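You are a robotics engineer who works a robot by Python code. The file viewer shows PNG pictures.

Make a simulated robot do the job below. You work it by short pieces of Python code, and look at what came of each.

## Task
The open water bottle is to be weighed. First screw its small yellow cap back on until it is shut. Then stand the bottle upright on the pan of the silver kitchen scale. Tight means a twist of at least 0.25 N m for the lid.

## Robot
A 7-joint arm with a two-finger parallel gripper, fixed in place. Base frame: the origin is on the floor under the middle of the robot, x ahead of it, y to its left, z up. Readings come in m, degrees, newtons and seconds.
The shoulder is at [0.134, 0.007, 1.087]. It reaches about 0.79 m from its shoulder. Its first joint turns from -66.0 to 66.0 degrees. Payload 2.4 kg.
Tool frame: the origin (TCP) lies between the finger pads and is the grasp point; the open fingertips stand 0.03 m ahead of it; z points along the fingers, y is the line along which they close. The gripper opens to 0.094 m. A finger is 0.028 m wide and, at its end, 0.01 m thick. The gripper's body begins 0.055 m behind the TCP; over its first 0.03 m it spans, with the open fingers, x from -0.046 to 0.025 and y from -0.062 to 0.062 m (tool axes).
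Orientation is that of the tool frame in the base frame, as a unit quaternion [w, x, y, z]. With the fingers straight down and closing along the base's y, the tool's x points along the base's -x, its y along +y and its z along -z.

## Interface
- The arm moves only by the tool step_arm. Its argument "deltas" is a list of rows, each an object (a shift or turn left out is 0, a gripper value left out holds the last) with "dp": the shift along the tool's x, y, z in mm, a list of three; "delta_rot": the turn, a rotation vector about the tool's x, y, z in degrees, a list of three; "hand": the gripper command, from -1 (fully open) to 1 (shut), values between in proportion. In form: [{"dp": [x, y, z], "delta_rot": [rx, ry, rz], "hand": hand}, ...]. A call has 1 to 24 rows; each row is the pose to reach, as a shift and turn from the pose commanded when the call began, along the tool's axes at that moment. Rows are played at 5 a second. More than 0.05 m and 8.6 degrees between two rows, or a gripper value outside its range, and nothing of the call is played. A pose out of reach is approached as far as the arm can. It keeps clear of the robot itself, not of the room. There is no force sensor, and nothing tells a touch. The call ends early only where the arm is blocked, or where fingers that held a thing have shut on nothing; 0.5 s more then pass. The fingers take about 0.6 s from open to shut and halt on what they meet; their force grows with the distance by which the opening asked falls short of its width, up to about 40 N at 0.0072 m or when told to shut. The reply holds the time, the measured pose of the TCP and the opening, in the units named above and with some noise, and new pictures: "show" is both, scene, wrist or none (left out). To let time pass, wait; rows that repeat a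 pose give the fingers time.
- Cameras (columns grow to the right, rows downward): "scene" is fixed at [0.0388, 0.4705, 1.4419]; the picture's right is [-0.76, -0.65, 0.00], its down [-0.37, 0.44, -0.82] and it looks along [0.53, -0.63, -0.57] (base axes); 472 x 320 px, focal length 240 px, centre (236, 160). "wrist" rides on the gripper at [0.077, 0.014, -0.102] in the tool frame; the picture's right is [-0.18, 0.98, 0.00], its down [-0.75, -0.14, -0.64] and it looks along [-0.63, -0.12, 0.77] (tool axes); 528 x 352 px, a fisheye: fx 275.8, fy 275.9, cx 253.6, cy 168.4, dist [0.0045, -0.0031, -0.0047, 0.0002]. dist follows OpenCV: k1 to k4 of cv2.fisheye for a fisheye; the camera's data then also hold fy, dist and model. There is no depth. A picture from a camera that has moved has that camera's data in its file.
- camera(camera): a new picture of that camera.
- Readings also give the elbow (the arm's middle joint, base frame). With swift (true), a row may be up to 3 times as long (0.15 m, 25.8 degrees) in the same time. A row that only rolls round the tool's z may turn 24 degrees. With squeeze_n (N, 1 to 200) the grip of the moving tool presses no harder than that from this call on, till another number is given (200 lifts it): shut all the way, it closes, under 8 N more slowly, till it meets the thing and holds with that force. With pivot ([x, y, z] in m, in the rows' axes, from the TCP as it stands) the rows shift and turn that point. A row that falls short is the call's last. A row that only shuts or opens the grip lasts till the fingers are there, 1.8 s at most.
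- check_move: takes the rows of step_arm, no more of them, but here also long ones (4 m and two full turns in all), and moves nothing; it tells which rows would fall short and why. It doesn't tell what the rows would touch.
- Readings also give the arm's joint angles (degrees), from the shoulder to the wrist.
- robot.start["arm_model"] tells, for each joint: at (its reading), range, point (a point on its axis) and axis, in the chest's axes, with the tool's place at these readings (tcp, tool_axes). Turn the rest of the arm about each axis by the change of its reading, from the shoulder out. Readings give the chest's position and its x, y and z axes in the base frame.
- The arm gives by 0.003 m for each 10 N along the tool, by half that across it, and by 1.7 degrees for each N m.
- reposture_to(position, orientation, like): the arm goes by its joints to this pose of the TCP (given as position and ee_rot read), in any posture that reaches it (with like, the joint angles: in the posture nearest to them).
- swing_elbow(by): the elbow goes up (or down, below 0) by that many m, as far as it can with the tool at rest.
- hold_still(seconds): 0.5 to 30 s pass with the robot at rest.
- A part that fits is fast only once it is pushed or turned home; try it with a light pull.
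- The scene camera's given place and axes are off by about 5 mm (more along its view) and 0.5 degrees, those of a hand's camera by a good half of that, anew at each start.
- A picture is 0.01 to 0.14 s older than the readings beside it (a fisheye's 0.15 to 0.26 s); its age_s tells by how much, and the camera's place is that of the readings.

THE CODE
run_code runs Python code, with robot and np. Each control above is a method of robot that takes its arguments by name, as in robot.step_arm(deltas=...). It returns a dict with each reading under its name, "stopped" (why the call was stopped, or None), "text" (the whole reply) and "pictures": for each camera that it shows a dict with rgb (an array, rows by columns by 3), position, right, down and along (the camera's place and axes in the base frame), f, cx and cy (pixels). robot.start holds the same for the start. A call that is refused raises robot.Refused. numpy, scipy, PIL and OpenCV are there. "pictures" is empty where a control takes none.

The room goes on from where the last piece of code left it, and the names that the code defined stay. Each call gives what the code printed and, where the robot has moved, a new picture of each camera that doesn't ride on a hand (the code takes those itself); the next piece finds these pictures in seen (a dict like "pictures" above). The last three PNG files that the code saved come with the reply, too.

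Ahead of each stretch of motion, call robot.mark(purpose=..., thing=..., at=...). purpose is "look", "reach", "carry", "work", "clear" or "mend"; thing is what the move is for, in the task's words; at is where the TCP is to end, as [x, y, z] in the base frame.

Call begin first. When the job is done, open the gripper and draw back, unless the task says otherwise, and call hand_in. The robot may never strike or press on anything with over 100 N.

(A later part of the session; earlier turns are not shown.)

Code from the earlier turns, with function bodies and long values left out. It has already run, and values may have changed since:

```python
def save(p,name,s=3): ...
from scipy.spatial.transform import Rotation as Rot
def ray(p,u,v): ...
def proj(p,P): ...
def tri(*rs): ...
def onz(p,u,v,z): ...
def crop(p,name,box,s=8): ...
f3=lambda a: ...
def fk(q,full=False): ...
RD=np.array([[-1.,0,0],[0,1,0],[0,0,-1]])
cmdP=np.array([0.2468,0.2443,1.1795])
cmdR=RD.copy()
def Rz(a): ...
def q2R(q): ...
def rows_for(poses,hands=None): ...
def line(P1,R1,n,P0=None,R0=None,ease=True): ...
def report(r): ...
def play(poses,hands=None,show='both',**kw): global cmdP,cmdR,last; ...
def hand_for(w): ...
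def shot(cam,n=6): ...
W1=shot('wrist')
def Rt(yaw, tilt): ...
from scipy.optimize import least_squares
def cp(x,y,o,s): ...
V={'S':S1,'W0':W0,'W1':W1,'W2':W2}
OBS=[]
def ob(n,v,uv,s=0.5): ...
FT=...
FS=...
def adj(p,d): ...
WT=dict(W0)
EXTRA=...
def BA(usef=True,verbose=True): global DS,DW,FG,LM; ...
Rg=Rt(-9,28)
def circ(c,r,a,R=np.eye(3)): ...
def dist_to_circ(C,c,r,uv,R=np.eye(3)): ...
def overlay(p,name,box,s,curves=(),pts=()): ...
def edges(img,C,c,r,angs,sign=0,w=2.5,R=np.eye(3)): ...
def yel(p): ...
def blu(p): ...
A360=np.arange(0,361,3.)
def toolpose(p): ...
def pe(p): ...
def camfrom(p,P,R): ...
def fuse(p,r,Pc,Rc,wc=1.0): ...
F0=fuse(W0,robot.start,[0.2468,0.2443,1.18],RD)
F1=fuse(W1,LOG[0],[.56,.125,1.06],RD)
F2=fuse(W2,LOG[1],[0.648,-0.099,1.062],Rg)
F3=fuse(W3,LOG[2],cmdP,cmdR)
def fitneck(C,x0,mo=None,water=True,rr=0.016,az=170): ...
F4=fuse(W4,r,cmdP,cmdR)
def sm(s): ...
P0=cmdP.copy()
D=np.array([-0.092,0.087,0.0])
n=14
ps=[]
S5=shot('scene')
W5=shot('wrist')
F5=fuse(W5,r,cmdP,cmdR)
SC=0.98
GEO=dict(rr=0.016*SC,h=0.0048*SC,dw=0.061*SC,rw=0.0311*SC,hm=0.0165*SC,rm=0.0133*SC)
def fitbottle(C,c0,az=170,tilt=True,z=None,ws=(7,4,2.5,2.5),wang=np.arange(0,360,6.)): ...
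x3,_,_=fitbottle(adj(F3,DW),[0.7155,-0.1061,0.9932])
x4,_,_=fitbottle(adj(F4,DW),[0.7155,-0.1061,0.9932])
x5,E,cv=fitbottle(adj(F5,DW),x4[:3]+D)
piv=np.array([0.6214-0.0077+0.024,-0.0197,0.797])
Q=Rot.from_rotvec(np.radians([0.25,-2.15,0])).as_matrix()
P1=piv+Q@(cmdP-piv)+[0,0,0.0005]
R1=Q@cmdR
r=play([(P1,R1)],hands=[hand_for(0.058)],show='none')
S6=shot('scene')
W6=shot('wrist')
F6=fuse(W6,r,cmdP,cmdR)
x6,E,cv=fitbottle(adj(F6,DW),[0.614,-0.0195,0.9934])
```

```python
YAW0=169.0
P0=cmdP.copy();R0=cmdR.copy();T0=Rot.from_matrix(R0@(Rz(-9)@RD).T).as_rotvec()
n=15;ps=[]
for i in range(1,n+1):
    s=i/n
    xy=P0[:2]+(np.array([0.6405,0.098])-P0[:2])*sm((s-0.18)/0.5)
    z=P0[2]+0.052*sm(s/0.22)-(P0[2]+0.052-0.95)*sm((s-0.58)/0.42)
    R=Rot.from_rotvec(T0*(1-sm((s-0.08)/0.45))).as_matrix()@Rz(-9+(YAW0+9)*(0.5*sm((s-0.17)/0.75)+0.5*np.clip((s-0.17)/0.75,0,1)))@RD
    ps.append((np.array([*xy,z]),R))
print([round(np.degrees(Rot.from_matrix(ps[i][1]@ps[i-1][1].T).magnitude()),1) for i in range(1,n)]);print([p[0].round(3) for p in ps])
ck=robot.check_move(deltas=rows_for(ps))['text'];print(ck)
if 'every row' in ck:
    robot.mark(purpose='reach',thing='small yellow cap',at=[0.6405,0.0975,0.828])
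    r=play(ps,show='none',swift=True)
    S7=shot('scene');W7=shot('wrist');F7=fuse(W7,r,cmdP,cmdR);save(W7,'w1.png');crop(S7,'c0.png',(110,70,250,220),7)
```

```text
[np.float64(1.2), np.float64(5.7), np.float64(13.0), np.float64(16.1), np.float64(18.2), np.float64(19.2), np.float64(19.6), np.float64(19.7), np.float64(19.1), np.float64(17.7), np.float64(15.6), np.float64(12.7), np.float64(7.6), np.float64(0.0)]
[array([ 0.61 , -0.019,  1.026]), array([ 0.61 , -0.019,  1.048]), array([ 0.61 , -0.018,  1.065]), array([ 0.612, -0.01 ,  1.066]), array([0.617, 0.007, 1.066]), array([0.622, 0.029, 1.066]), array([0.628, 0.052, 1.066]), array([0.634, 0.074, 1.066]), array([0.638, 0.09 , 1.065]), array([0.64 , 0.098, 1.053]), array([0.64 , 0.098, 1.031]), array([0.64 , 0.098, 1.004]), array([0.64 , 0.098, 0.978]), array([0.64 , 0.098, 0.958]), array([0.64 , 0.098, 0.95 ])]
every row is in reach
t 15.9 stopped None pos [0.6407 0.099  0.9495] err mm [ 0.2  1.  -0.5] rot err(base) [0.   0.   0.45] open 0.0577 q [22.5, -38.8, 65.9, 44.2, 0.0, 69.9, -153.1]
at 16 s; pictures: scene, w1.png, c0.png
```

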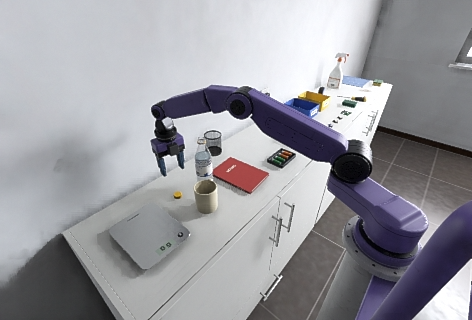

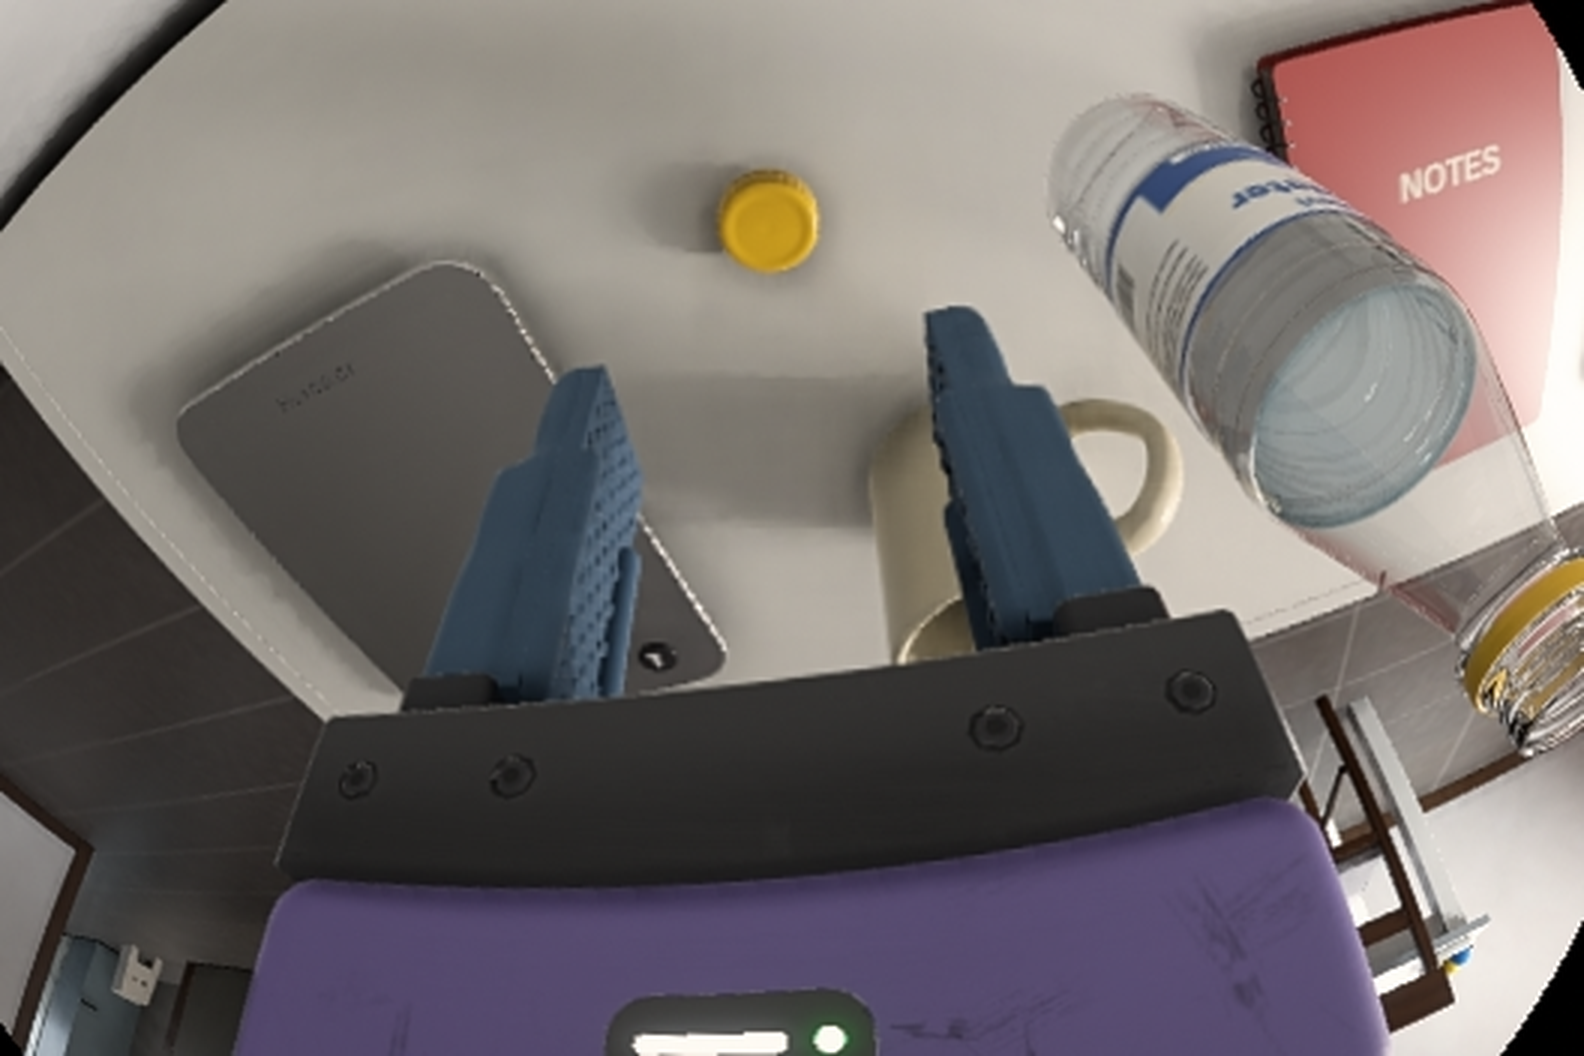

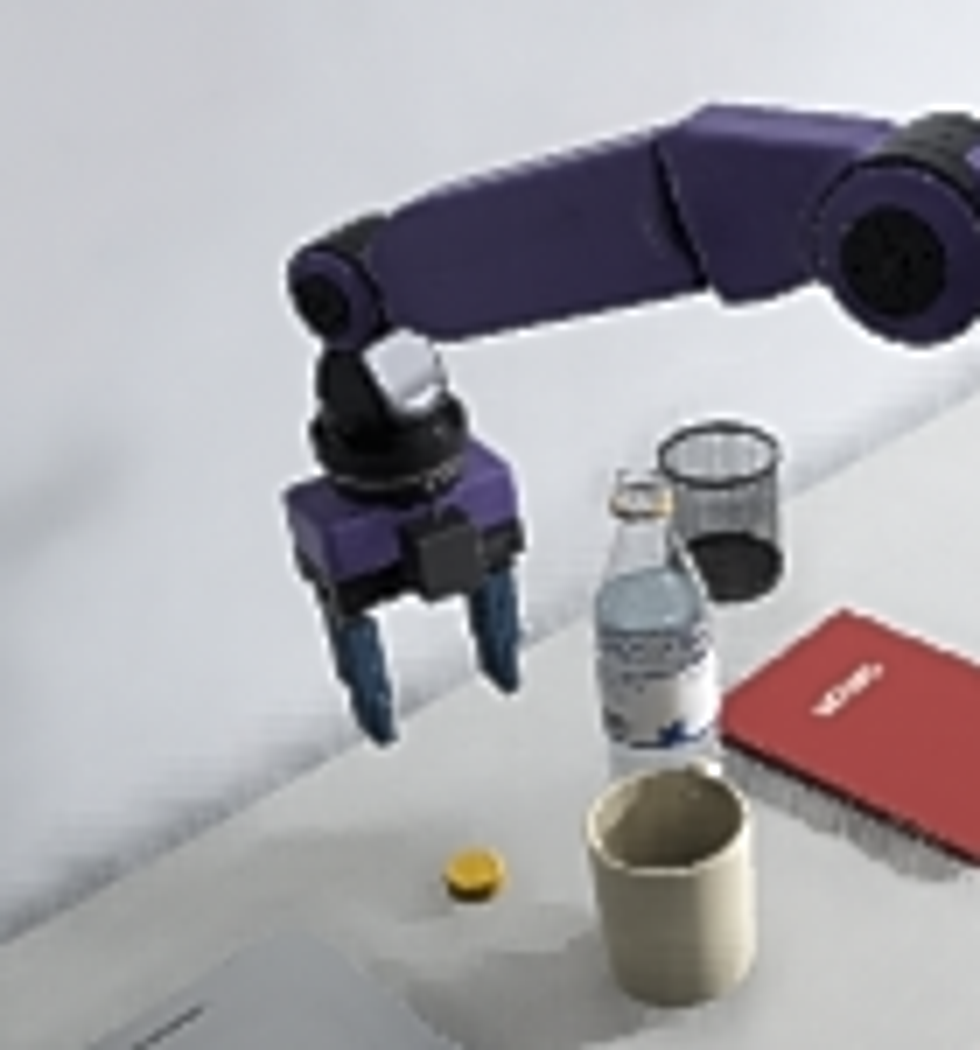

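```python
crop(W7,'c0.png',(230,48,282,100),16)
crop(W7,'c1.png',(340,0,528,260),5)
crop(W7,'c2.png',(50,80,250,240),6)
```

```text
at 16 s; pictures: c0.png, c1.png, c2.png
```

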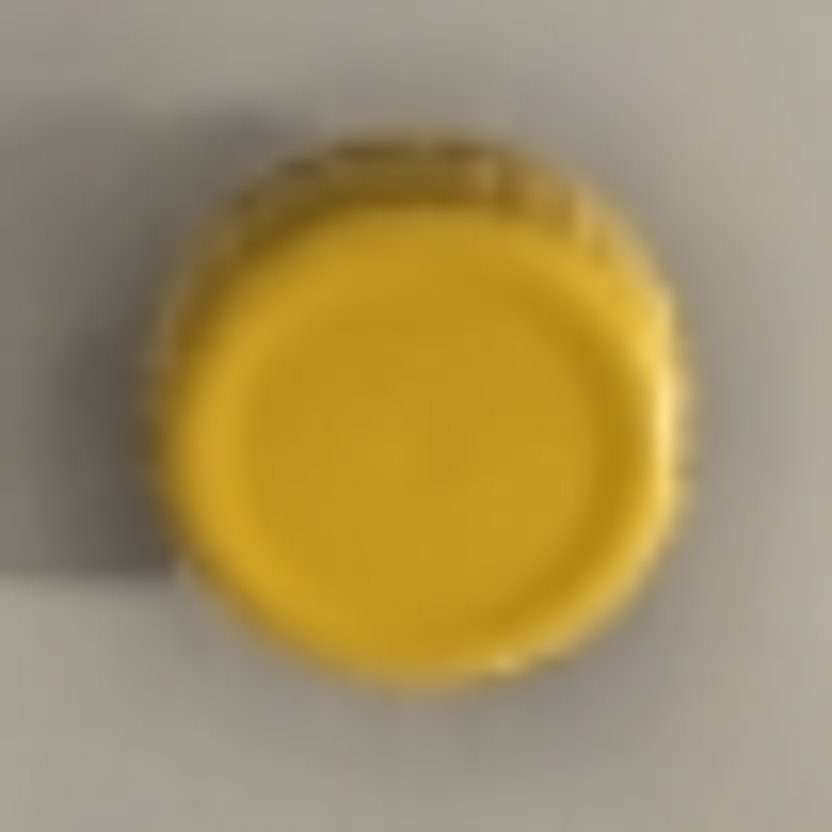

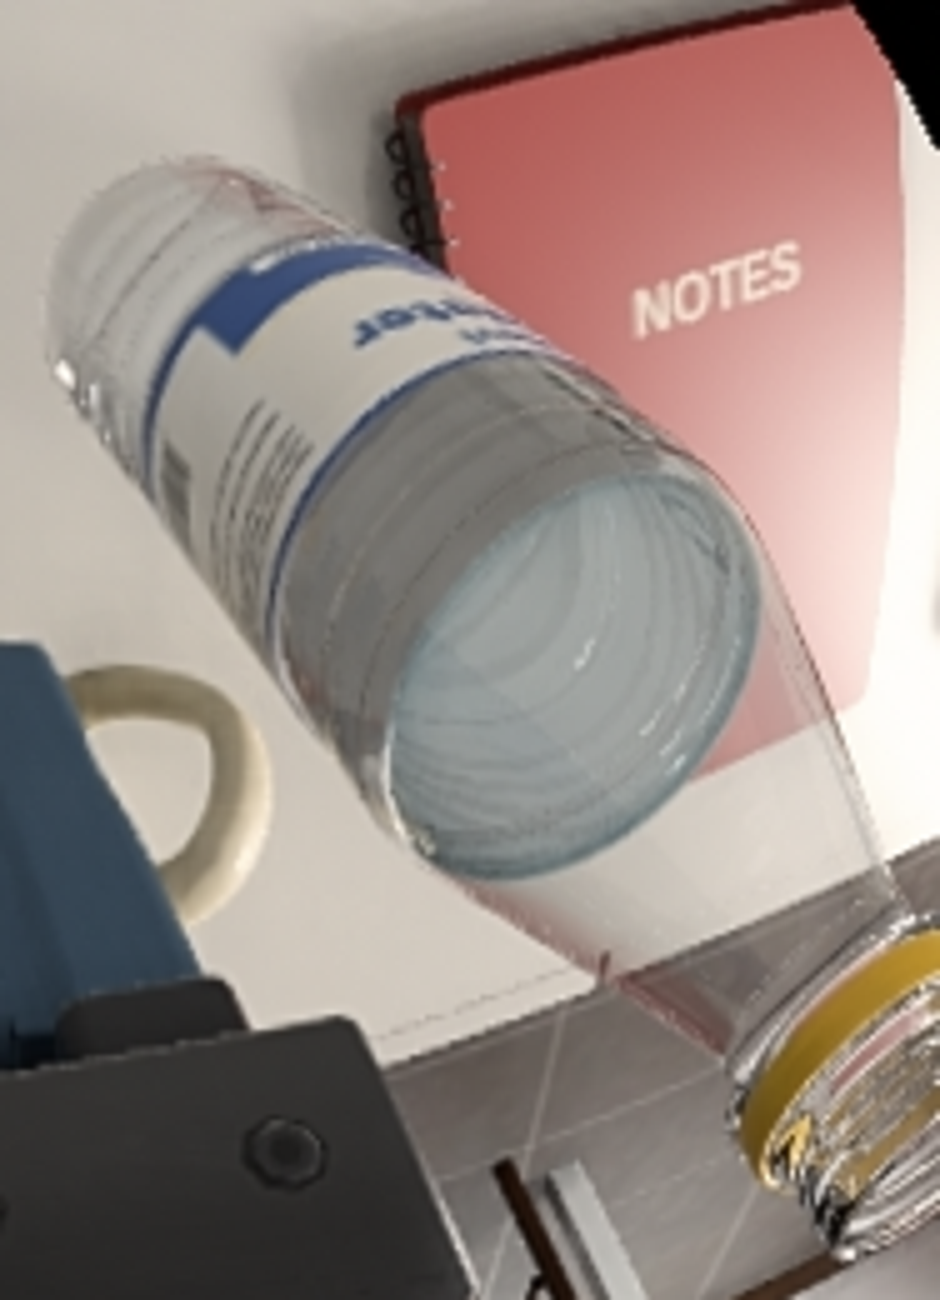

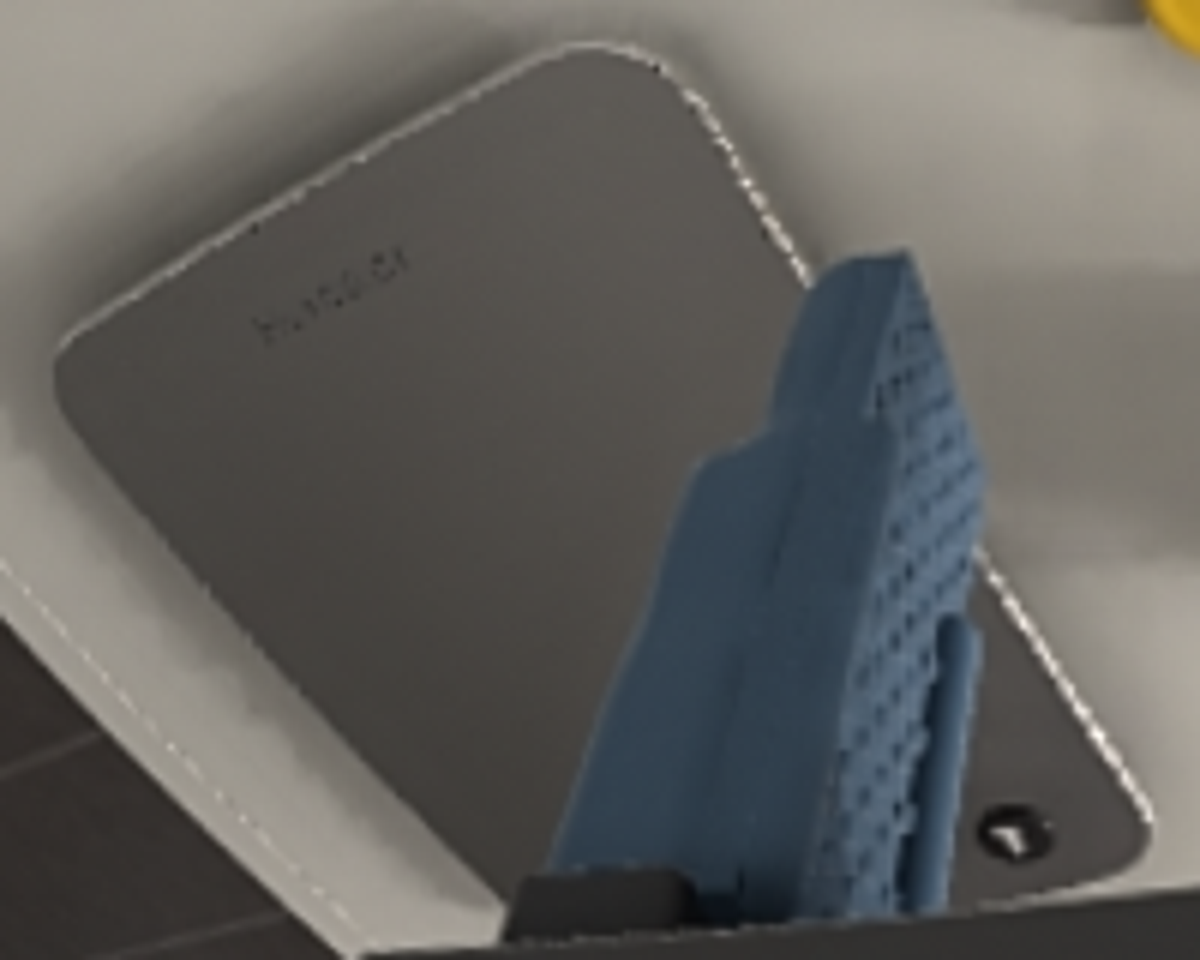

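```python
V.update(W0=F0,W1=F1,W2=F2,W3=F3,W6=F6,W7=F7)
ob('cap','W7',cp(421,452,(230,48),16),.4)
ob('notes','W7',cp(722,288,(340,0),5),.7)
ob('b4','W7',cp(420,108,(340,0),5),1.0)
ob('b2','W7',cp(868,700,(340,0),5),1.0)
ob('button','W7',cp(1015,833,(50,80),6))
ob('logo','W7',cp(328,298,(50,80),6),1.0)
ob('b3','W6',cp(393,246,(0,0),4),.6);ob('plug','W6',cp(50,867,(0,0),4),.8)
# bottle: use fitted circle centres
OBS[:]=[o for o in OBS if not(o[0] in('ring','water') and o[1]=='W2')]
x2,_,_=fitbottle(adj(F2,DW),[0.7165,-0.1079,0.9952])
x7,E,cv=fitbottle(adj(F7,DW),[0.6147,-0.0194,0.9945],az=80,tilt=False,ws=(9,5,3,2.5))
overlay(W7,'c1.png',(340,0,528,260),5,cv,E)
def cen(F,x):
    a=Rot.from_rotvec([x[3],x[4],0]).as_matrix()[:,2];C=adj(F,DW)
    return proj(C,x[:3]+a*GEO['h']/2)[0],proj(C,x[:3]-a*GEO['dw'])[0]
for v,F,x,sfx in(('W2',F2,x2,''),('W3',F3,x3,''),('W6',F6,x6,'2'),('W7',F7,x7,'2')):
    a,b=cen(F,x);ob('ring'+sfx,v,a,.5 if v!='W7' else 2);ob('water'+sfx,v,b,.5)
ob('ring2','S',cp(640,502,(110,70),7));ob('water2','S',cp(648,601,(110,70),7),.7)
EXTRA+=[lambda L:(L['water2'][:2]-L['ring2'][:2])/0.0003,lambda L:np.array([L['water2'][2]-L['water'][2],L['ring2'][2]-L['ring'][2]])/0.0002]
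import inspect
src=None
def BA(usef=True,verbose=True,sp=0.0007,sr=.15):
    global DW,DS,LM,FG,DV
    names=sorted({o[0] for o in OBS});wv=[v for v in V if v!='S']
    X0=[tri(*[ray(V[o[1]],*o[2]) for o in OBS if o[0]==n])[0] for n in names]
    def unpack(x):
        return x[:6],x[6:12],x[12:15],{v:x[15+6*i:21+6*i] for i,v in enumerate(wv)},{n:x[15+6*len(wv)+3*i:18+6*len(wv)+3*i] for i,n in enumerate(names)}
    def res(x,det=False):
        dw,ds,fg,dv,L=unpack(x)
        C={v:(adj(V[v],ds) if v=='S' else adj(adj(V[v],dw),dv[v])) for v in V}
        r=[]
        for n,v,uv,s in OBS:
            e=proj(C[v],L[n])[0]-uv;r.append(e/s)
            if det and np.abs(e).max()>1: print('  res',n,v,e.round(1))
        if usef:
            T=adj(WT,dw)
            for o,sd,xs,uv in FT: r.append((proj(T,[xs*fg[0],sd*(o/2+fg[2]),fg[1]])[0]-uv)/0.8)
            for rd,sd,xs,uv in FS: r.append((proj(C['S'],np.array(rd['position'])+q2R(rd['ee_rot'])@[xs*fg[0],sd*(rd['opening']/2+fg[2]),fg[1]])[0]-uv)/.7)
        r+= [dw[:3]/0.003,dw[3:]/np.radians(.3),ds[:3]/[.005,.005,.008],ds[3:]/np.radians(.5),(fg-[.014,.03,0])/[.001,.002,.0005]]
        for v in wv: r+=[dv[v][:3]/sp,dv[v][3:]/np.radians(sr)]
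        for f in EXTRA: r.append(f(L))
        return np.concatenate(r)
    x0=np.concatenate([np.zeros(12),[.014,.03,0],np.zeros(6*len(wv)),np.ravel(X0)])
    s=least_squares(res,x0,x_scale=0.003,loss='soft_l1',f_scale=1.5)
    DW,DS,FG,DV,LM=unpack(s.x)
    if verbose:
        res(s.x,True);sd=np.sqrt(np.diag(np.linalg.inv(s.jac.T@s.jac)));u=unpack(sd)
        print('cost',s.cost,'DW',(DW[:3]*1000).round(1),np.degrees(DW[3:]).round(2),'+-',(u[0][:3]*1000).round(1),'DS',(DS[:3]*1000).round(1),np.degrees(DS[3:]).round(2),'FG',FG.round(4),'cam in tool',adj(WT,DW)['position'].round(4))
        for n in names:
            if n in('cap','ring','ring2','cab','logo','notes','button','mouth2'): print(n,LM[n].round(4),(u[4][n]*1000).round(1))
        for v in wv: print(v,(DV[v][:3]*1000).round(1),np.degrees(DV[v][3:]).round(2))
BA(False);BA(True)
C7=adj(adj(F7,DW),DV['W7']);C1=adj(adj(F1,DW),DV['W1'])
c=LM['cap']
overlay(W7,'c0.png',(230,48,282,100),16,[proj(C7,circ(c-[0,0,.001],.0155,A360)),proj(C7,circ(c-[0,0,.013],.0158,A360))])
overlay(W1,'c2.png',(225,75,275,120),16,[proj(C1,circ(c-[0,0,.001],.0155,A360)),proj(C1,circ(c-[0,0,.013],.0158,A360))])
```

```text
ring [ 0.7168 -0.1081  0.9949] tilt [ 0.08 -0.22] rms 0.27 [26, 20, 60]
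ring [ 0.6058 -0.0182  0.9948] tilt [0. 0.] rms 0.66 [26, 20, 56]
cost 14.861317414822535 DW [-1.4 -3.8 -4.9] [ 0.11 -0.01  0.01] +- [0.9 2.6 2.1] DS [0.9 4.3 3.2] [-0.1   0.19 -0.39] FG [ 0.014  0.03  -0.   ] cam in tool [ 0.0826  0.0144 -0.1017]
button [0.476  0.2144 0.8182] [1.2 1.1 3.7]
cab [0.7849 0.4504 0.799 ] [3.9 3.  5.3]
cap [0.6353 0.1002 0.8118] [0.9 0.7 3.9]
logo [0.6503 0.2708 0.8185] [1.3 1.3 4. ]
notes [ 0.5894 -0.1513  0.8112] [1.3 1.9 3.8]
ring [ 0.71   -0.1039  0.9989] [1.7 1.  3.1]
ring2 [ 0.6101 -0.0165  0.9989] [1.1 0.8 3.1]
W0 [-0.   0.2  0. ] [-0.13  0.02  0.04]
W1 [ 0.  -0.1 -0.5] [ 0.09 -0.01 -0.08]
W2 [ 0.5 -0.8 -0.1] [0.14 0.08 0.  ]
W3 [-0.5  0.7  0.1] [-0.07 -0.05 -0.01]
W6 [-0.  -0.   0.2] [-0.04  0.05 -0.02]
W7 [-0.  -0.2  0.1] [ 0.04 -0.1   0.06]
  res b2 W7 [-1.   0.1]
cost 21.644950397069287 DW [-3.  -3.2 -5.2] [ 0.11  0.07 -0.05] +- [0.4 1.2 1.3] DS [1.2 6.1 4.4] [ 0.04  0.19 -0.34] FG [0.0136 0.0296 0.0006] cam in tool [ 0.0826  0.0128 -0.1022]
button [0.4759 0.2137 0.8188] [1.2 1.1 2.2]
cab [0.7835 0.4492 0.8008] [3.7 2.6 4.1]
cap [0.6353 0.0999 0.8124] [0.9 0.8 2.3]
logo [0.65   0.2702 0.8192] [1.3 1.2 2.4]
notes [ 0.5898 -0.1522  0.8115] [1.2 1.7 2.2]
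ring [ 0.71   -0.1052  0.9991] [1.5 0.7 1.5]
ring2 [ 0.6098 -0.0172  0.9991] [0.9 0.7 1.5]
W0 [ 0.   0.2 -0. ] [-0.11  0.02  0.06]
W1 [ 0.3 -0.2 -0.6] [ 0.12  0.03 -0.05]
W2 [ 0.5 -0.8 -0.1] [0.15 0.11 0.01]
W3 [-0.3  0.7  0.1] [-0.07 -0.04 -0.01]
W6 [ 0.5 -0.3  0.1] [-0.02  0.11 -0.01]
W7 [ 0.9 -0.4 -0.1] [0.07 0.02 0.07]
at 16 s; pictures: c1.png, c0.png, c2.png
```

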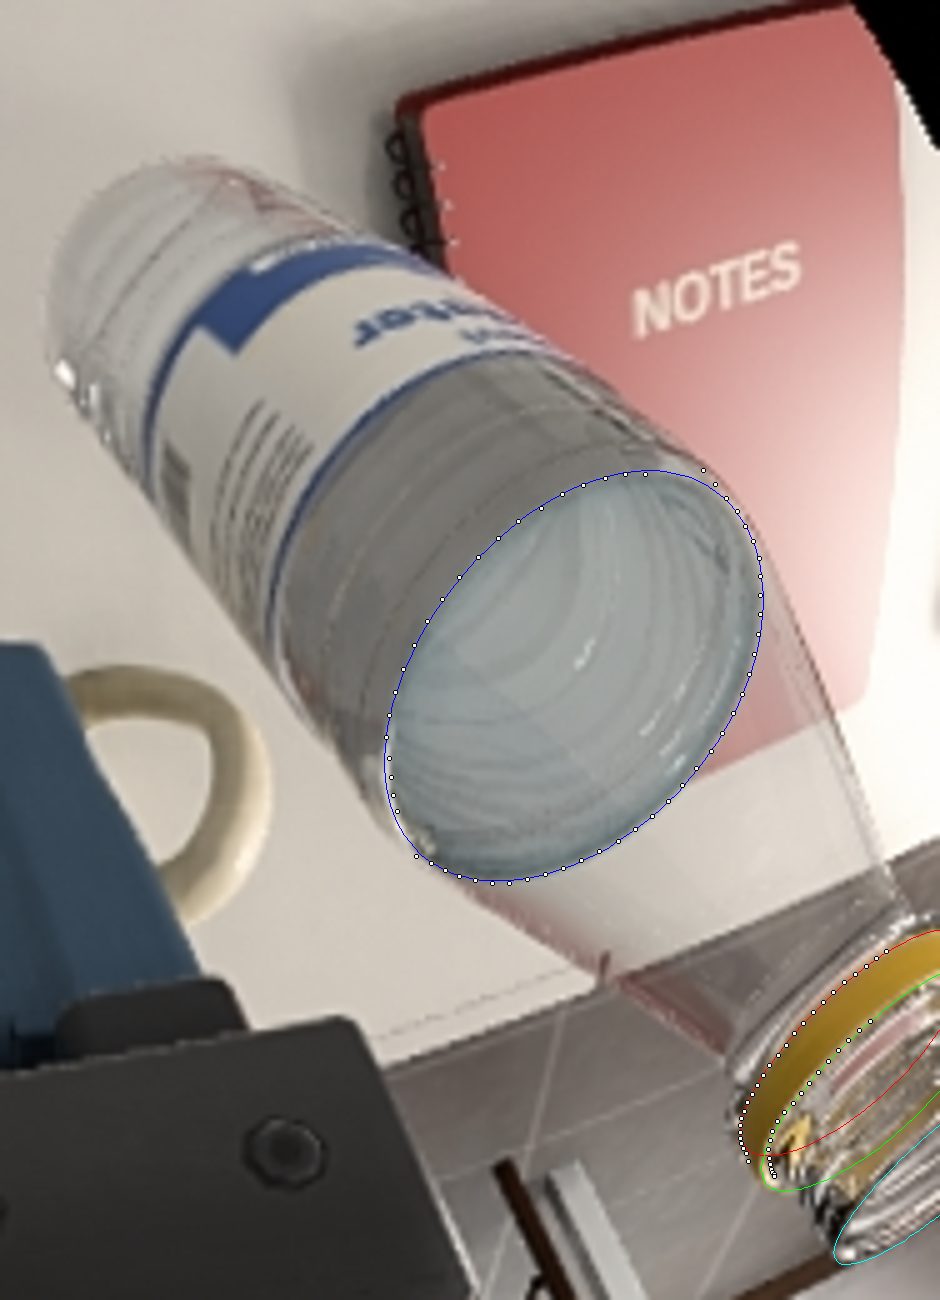

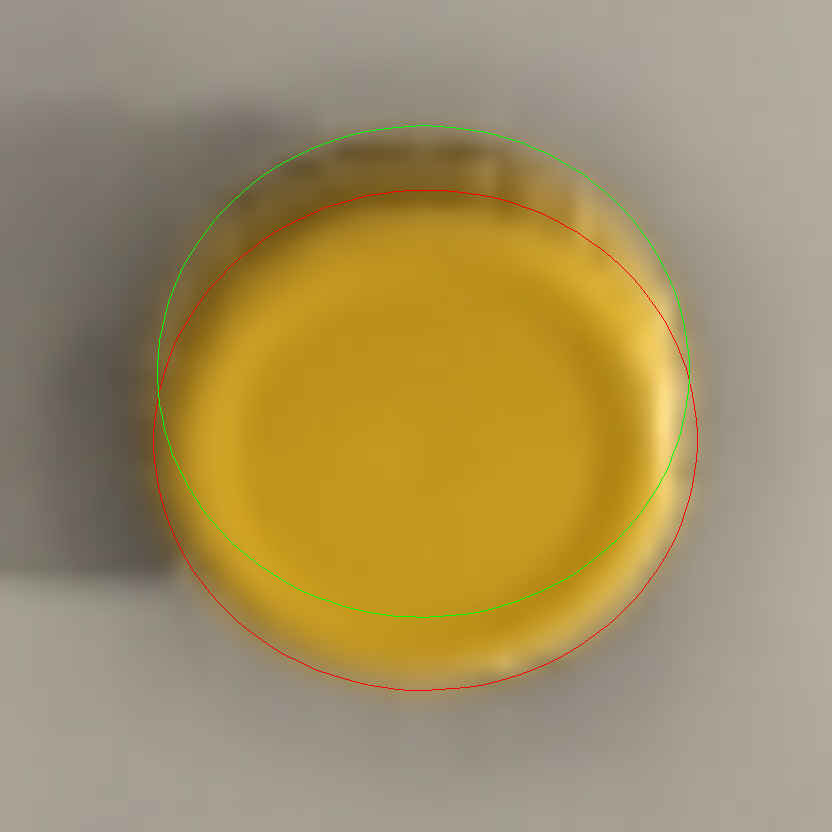

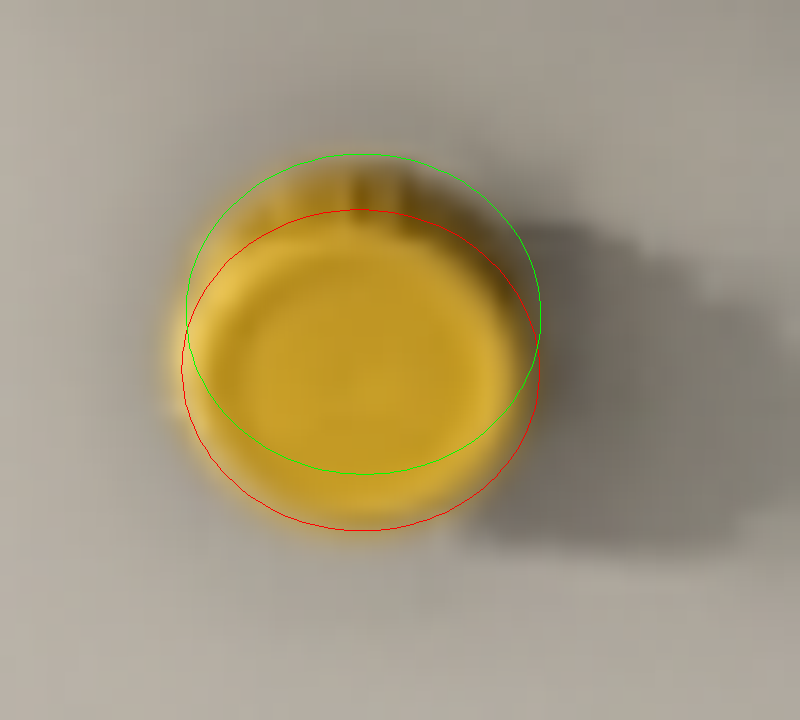

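```python
RC=Rz(YAW0)@RD
ps=line([0.6353,0.0997,0.8355],RC,7)
ck=robot.check_move(deltas=rows_for(ps))['text'];print(ck)
if 'every row' in ck:
    robot.mark(purpose='reach',thing='small yellow cap',at=[0.6353,0.0997,0.832])
    r=play(ps,hands=[hand_for(0.048)]*7,show='none')
    S8=shot('scene');W8=shot('wrist');F8=fuse(W8,r,cmdP,cmdR);save(W8,'w1.png');crop(S8,'c0.png',(130,110,230,220),9)
    C8=adj(F8,DW)
    overlay(W8,'c1.png',(190,85,330,185),10,[proj(C8,circ(c-[0,0,.001],.0153,A360)),proj(C8,circ(c-[0,0,.012],.0153,A360))])
```

```text
every row is in reach
t 17.6 stopped None pos [0.6349 0.1006 0.836 ] err mm [-0.4  0.9  0.5] rot err(base) [ 0.    0.   -0.14] open 0.048 q [21.1, -37.4, 77.9, 44.5, -0.1, 57.7, -152.6]
at 18 s; pictures: scene, w1.png, c0.png, c1.png
```

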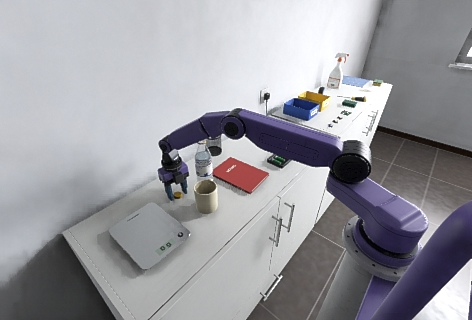

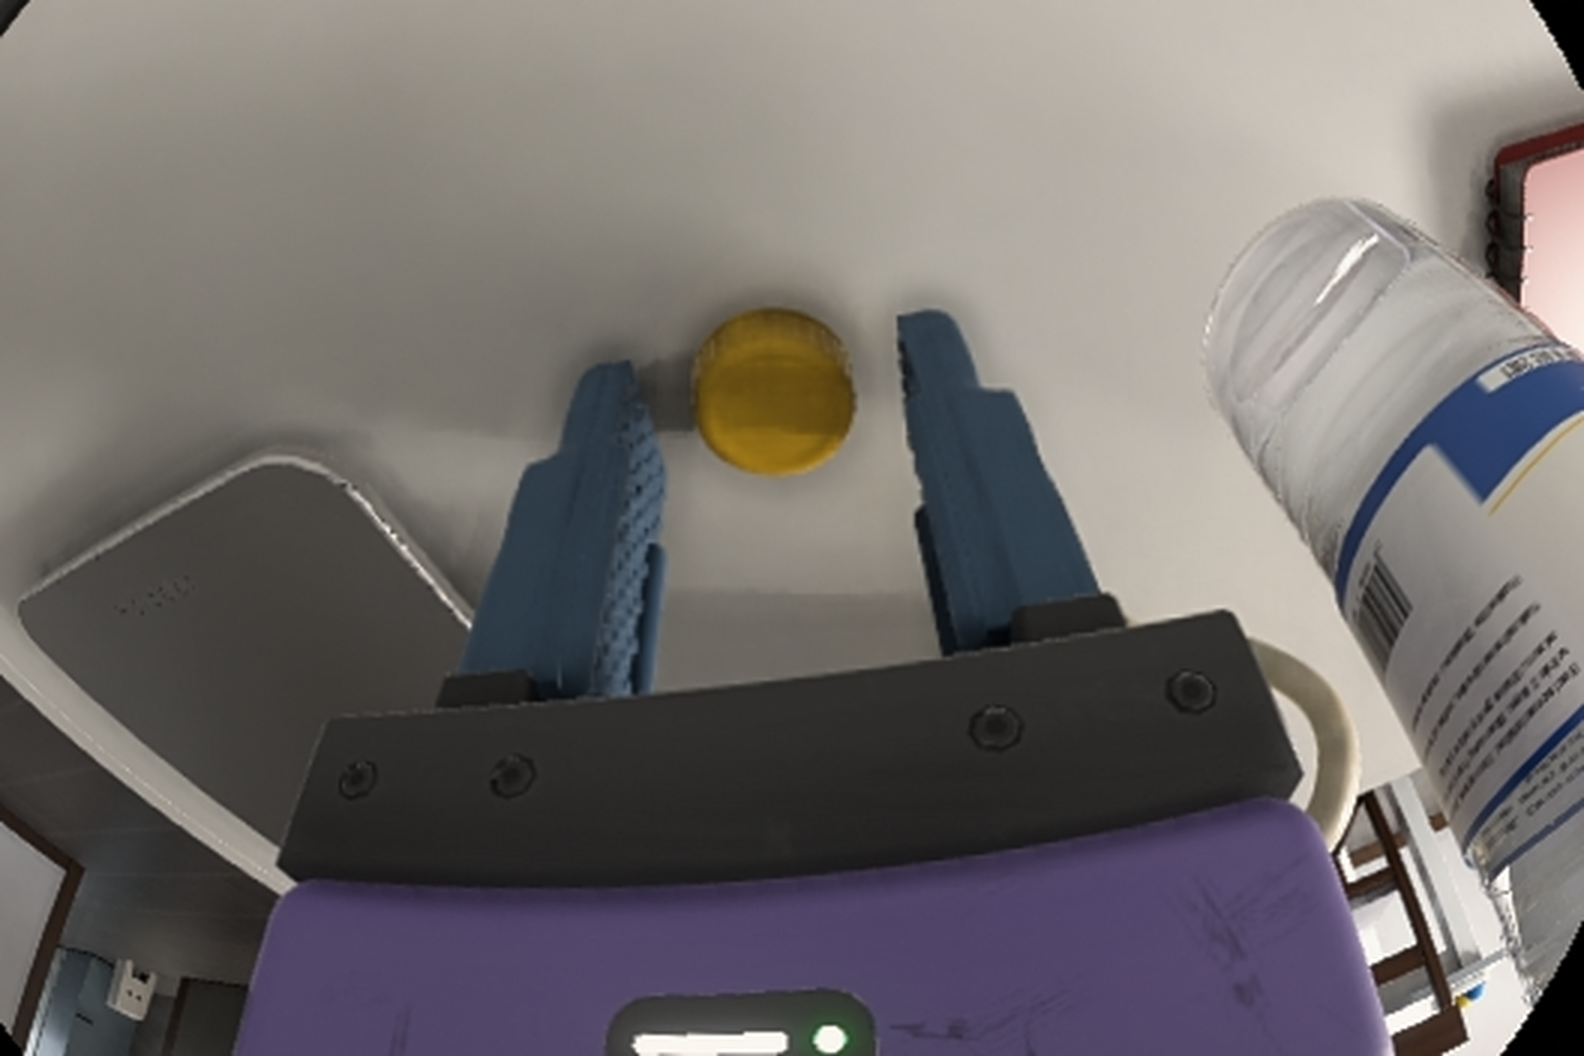

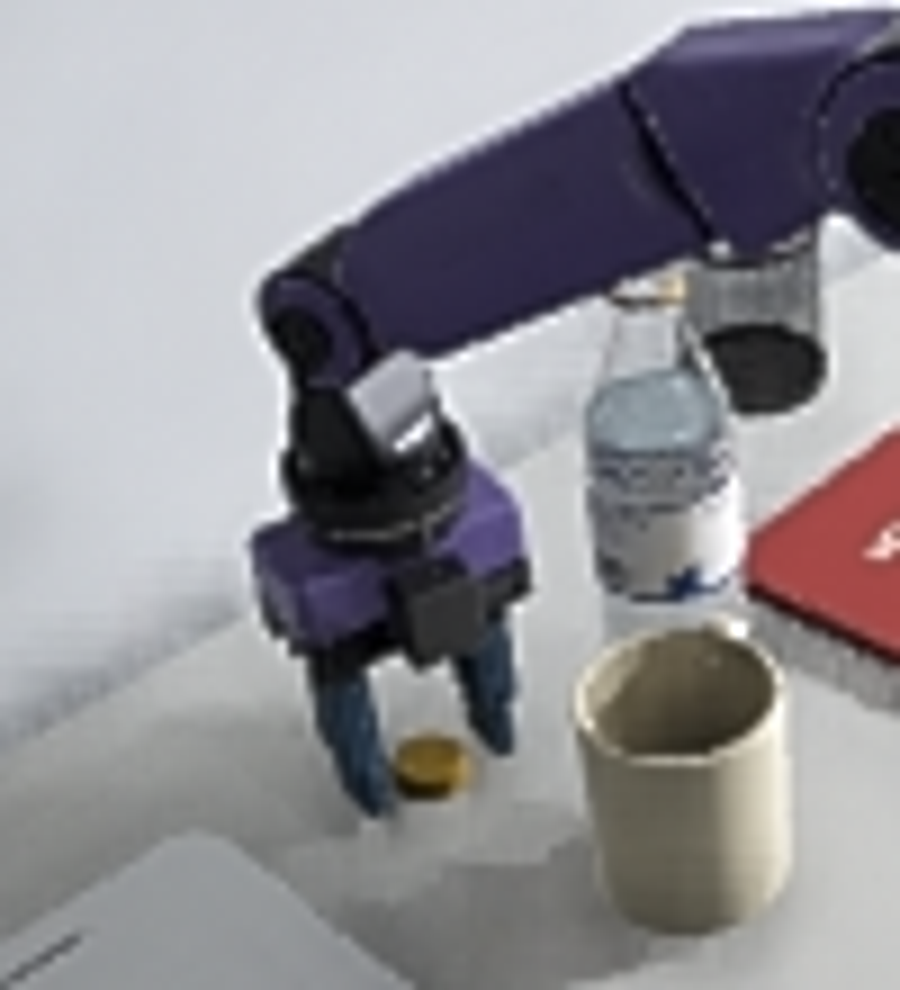

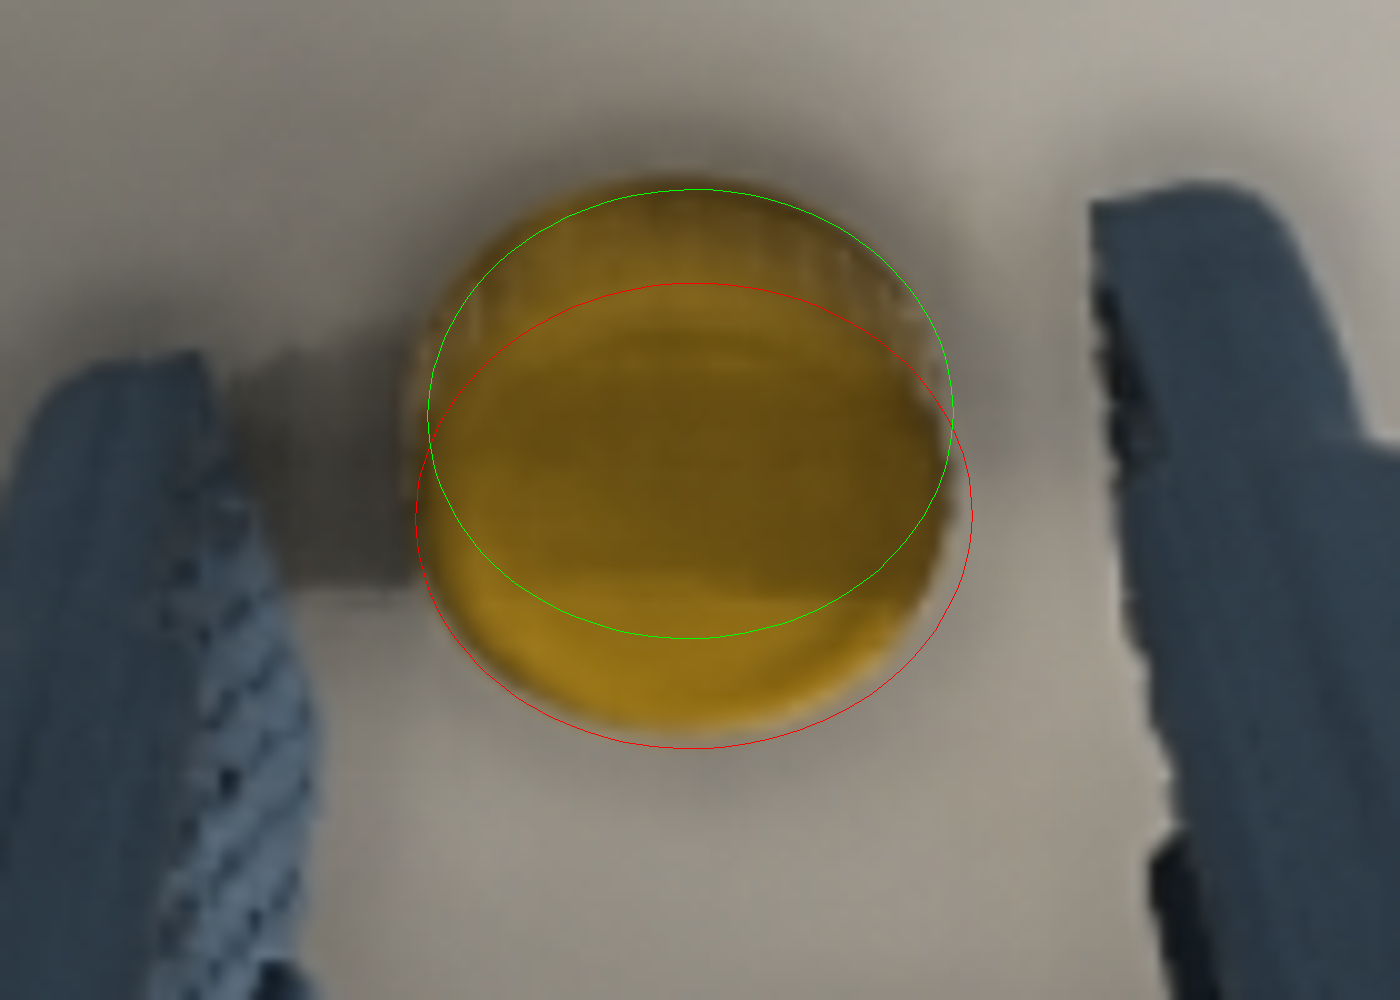

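```python
V['W8']=F8
ob('cap','W8',proj(C8,c)[0]+[-1.35,-1.25],.4)
ob('b4','W8',cp(1523,166,(0,0),3),1.5)
BA(True)
c=LM['cap'].copy()
C8=adj(adj(F8,DW),DV['W8']);T=adj(WT,DW)
def to_tool(C,X):
    Rc=np.stack([C['right'],C['down'],C['along']],1);T=adj(WT,DW);Rt_=np.stack([T['right'],T['down'],T['along']],1)
    return T['position']+Rt_@Rc.T@(np.array(X)-C['position'])
ct=to_tool(C8,c);print('cap top in tool',ct.round(4))
d=np.array([ct[0],ct[1],np.clip(ct[2]+0.012-0.0305,0.003,0.0062)]);print(d)
P1=cmdP+cmdR@d
robot.mark(purpose='reach',thing='small yellow cap',at=[float(x) for x in P1])
r=play([(P1,RC),(P1,RC)],hands=[None,1],show='none',squeeze_n=200)
S9=shot('scene');W9=shot('wrist');F9=fuse(W9,r,cmdP,cmdR);Pcap=cmdP.copy()
overlay(W9,'c1.png',(190,85,330,185),10,[proj(T,circ([0,0,.0195],.0153,A360)),proj(T,circ([0,0,.0305],.0153,A360))])
```

```text
res b2 W7 [-1.1  0.1]
  res b4 W8 [ 1.5 -0.6]
cost 23.01146148943963 DW [-3.1 -3.1 -5.6] [ 0.14  0.1  -0.04] +- [0.4 1.2 1.3] DS [1.2 5.7 3.2] [-0.01  0.19 -0.34] FG [0.0136 0.0297 0.0007] cam in tool [ 0.0828  0.0127 -0.1026]
button [0.4759 0.2141 0.8182] [1.1 1.  2. ]
cab [0.7836 0.4501 0.8006] [3.7 2.5 4. ]
cap [0.6356 0.1002 0.8115] [0.7 0.6 2. ]
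logo [0.6501 0.2708 0.8187] [1.2 1.1 2.2]
notes [ 0.5899 -0.1526  0.8107] [1.1 1.5 2. ]
ring [ 0.71   -0.1052  0.999 ] [1.5 0.7 1.5]
ring2 [ 0.6099 -0.0173  0.999 ] [0.8 0.7 1.5]
W0 [ 0.1  0.2 -0.1] [-0.1   0.02  0.06]
W1 [ 0.3 -0.2 -0.5] [ 0.12  0.05 -0.04]
W2 [ 0.4 -0.8 -0.1] [0.16 0.11 0.02]
W3 [-0.3  0.7  0.1] [-0.07 -0.04 -0.01]
W6 [ 0.4 -0.3  0.1] [-0.02  0.11 -0.  ]
W7 [ 0.7 -0.6  0.1] [ 0.08 -0.02  0.06]
W8 [ 0.2  0.1 -0.3] [-0.    0.06 -0.  ]
cap top in tool [ 0.0003 -0.0001  0.0248]
[ 3.0019620e-04 -5.0648776e-05  6.2000000e-03]
t 18.7 stopped None pos [0.6359 0.0983 0.8303] err mm [ 0.3 -1.4  1. ] rot err(base) [-0.01 -0.11 -0.14] open 0.0306 q [20.9, -36.9, 78.7, 43.9, 0.0, 57.3, -152.8]
at 19 s; pictures: scene, c1.png
```

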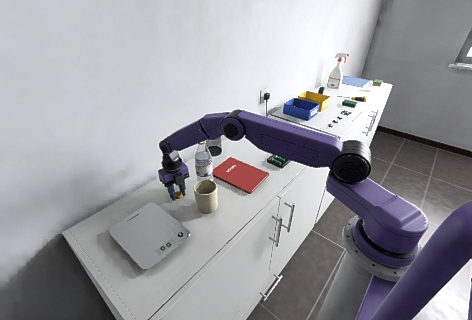

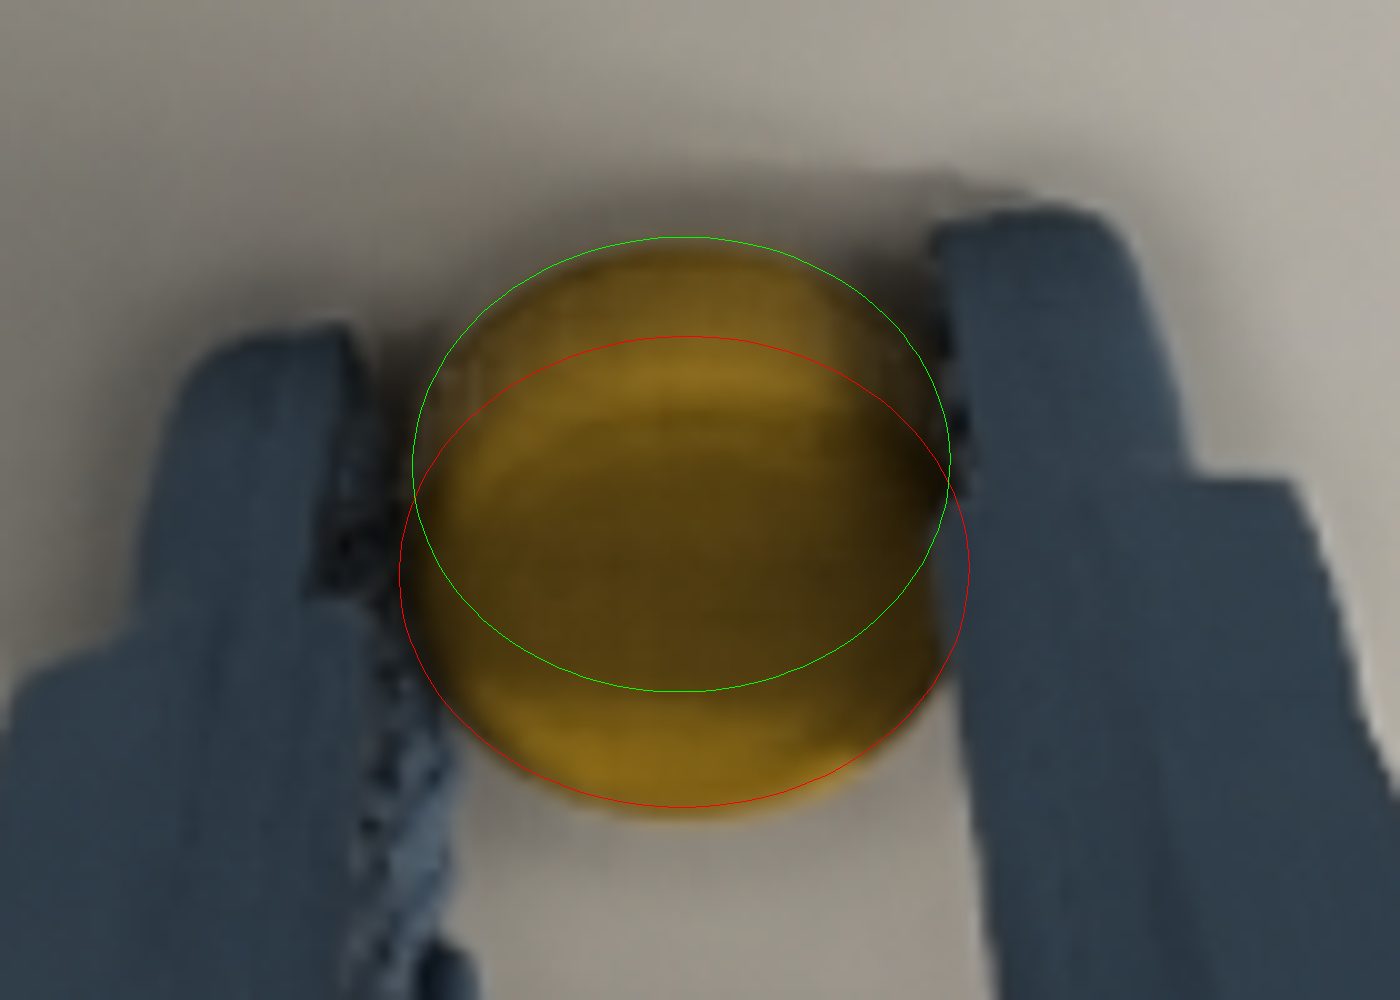

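```python
P0=cmdP.copy();B=LM['ring2'][:2].copy();n=14;ps=[]
for i in range(1,n+1):
    s=i/n
    xy=P0[:2]+(B-P0[:2])*sm((s-0.42)/0.52)
    z=P0[2]+(1.068-P0[2])*sm(s/0.66)-0.011*sm((s-0.78)/0.22)
    ps.append((np.array([*xy,z]),RC))
print([p[0].round(3) for p in ps])
ck=robot.check_move(deltas=rows_for(ps))['text'];print(ck)
if 'every row' in ck:
    robot.mark(purpose='carry',thing='small yellow cap',at=[float(B[0]),float(B[1]),1.037])
    r=play(ps,show='none')
    S10=shot('scene');W10=shot('wrist');F10=fuse(W10,r,cmdP,cmdR);save(W10,'w1.png');crop(S10,'c0.png',(165,95,245,200),10)
    C=adj(F10,DW);T=adj(WT,DW);rc=LM['ring2']-[0,0,GEO['h']/2]
    overlay(W10,'c1.png',(190,20,330,185),7,[proj(T,circ([0,0,.0185],.0153,A360)),proj(T,circ([0,0,.0295],.0153,A360)),proj(C,circ(rc,GEO['rr'],A360)),proj(C,circ(rc+[0,0,GEO['hm']],GEO['rm'],A360)),proj(C,circ(LM['water2'],GEO['rw'],A360))])
```

```text
[array([0.636, 0.1  , 0.837]), array([0.636, 0.1  , 0.858]), array([0.636, 0.1  , 0.888]), array([0.636, 0.1  , 0.925]), array([0.636, 0.1  , 0.963]), array([0.636, 0.1  , 1.001]), array([0.634, 0.092, 1.033]), array([0.63 , 0.076, 1.056]), array([0.625, 0.054, 1.068]), array([0.62 , 0.03 , 1.068]), array([0.615, 0.008, 1.068]), array([ 0.612, -0.009,  1.065]), array([ 0.61 , -0.017,  1.06 ]), array([ 0.61 , -0.017,  1.057])]
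every row is in reach
t 21.8 stopped None pos [ 0.6096 -0.0172  1.0568] err mm [-0.3  0.1 -0.2] rot err(base) [ 0.    0.   -0.14] open 0.0306 q [34.6, -41.3, 48.5, 55.3, 0.0, 76.3, -162.2]
at 22 s; pictures: scene, w1.png, c0.png, c1.png
```

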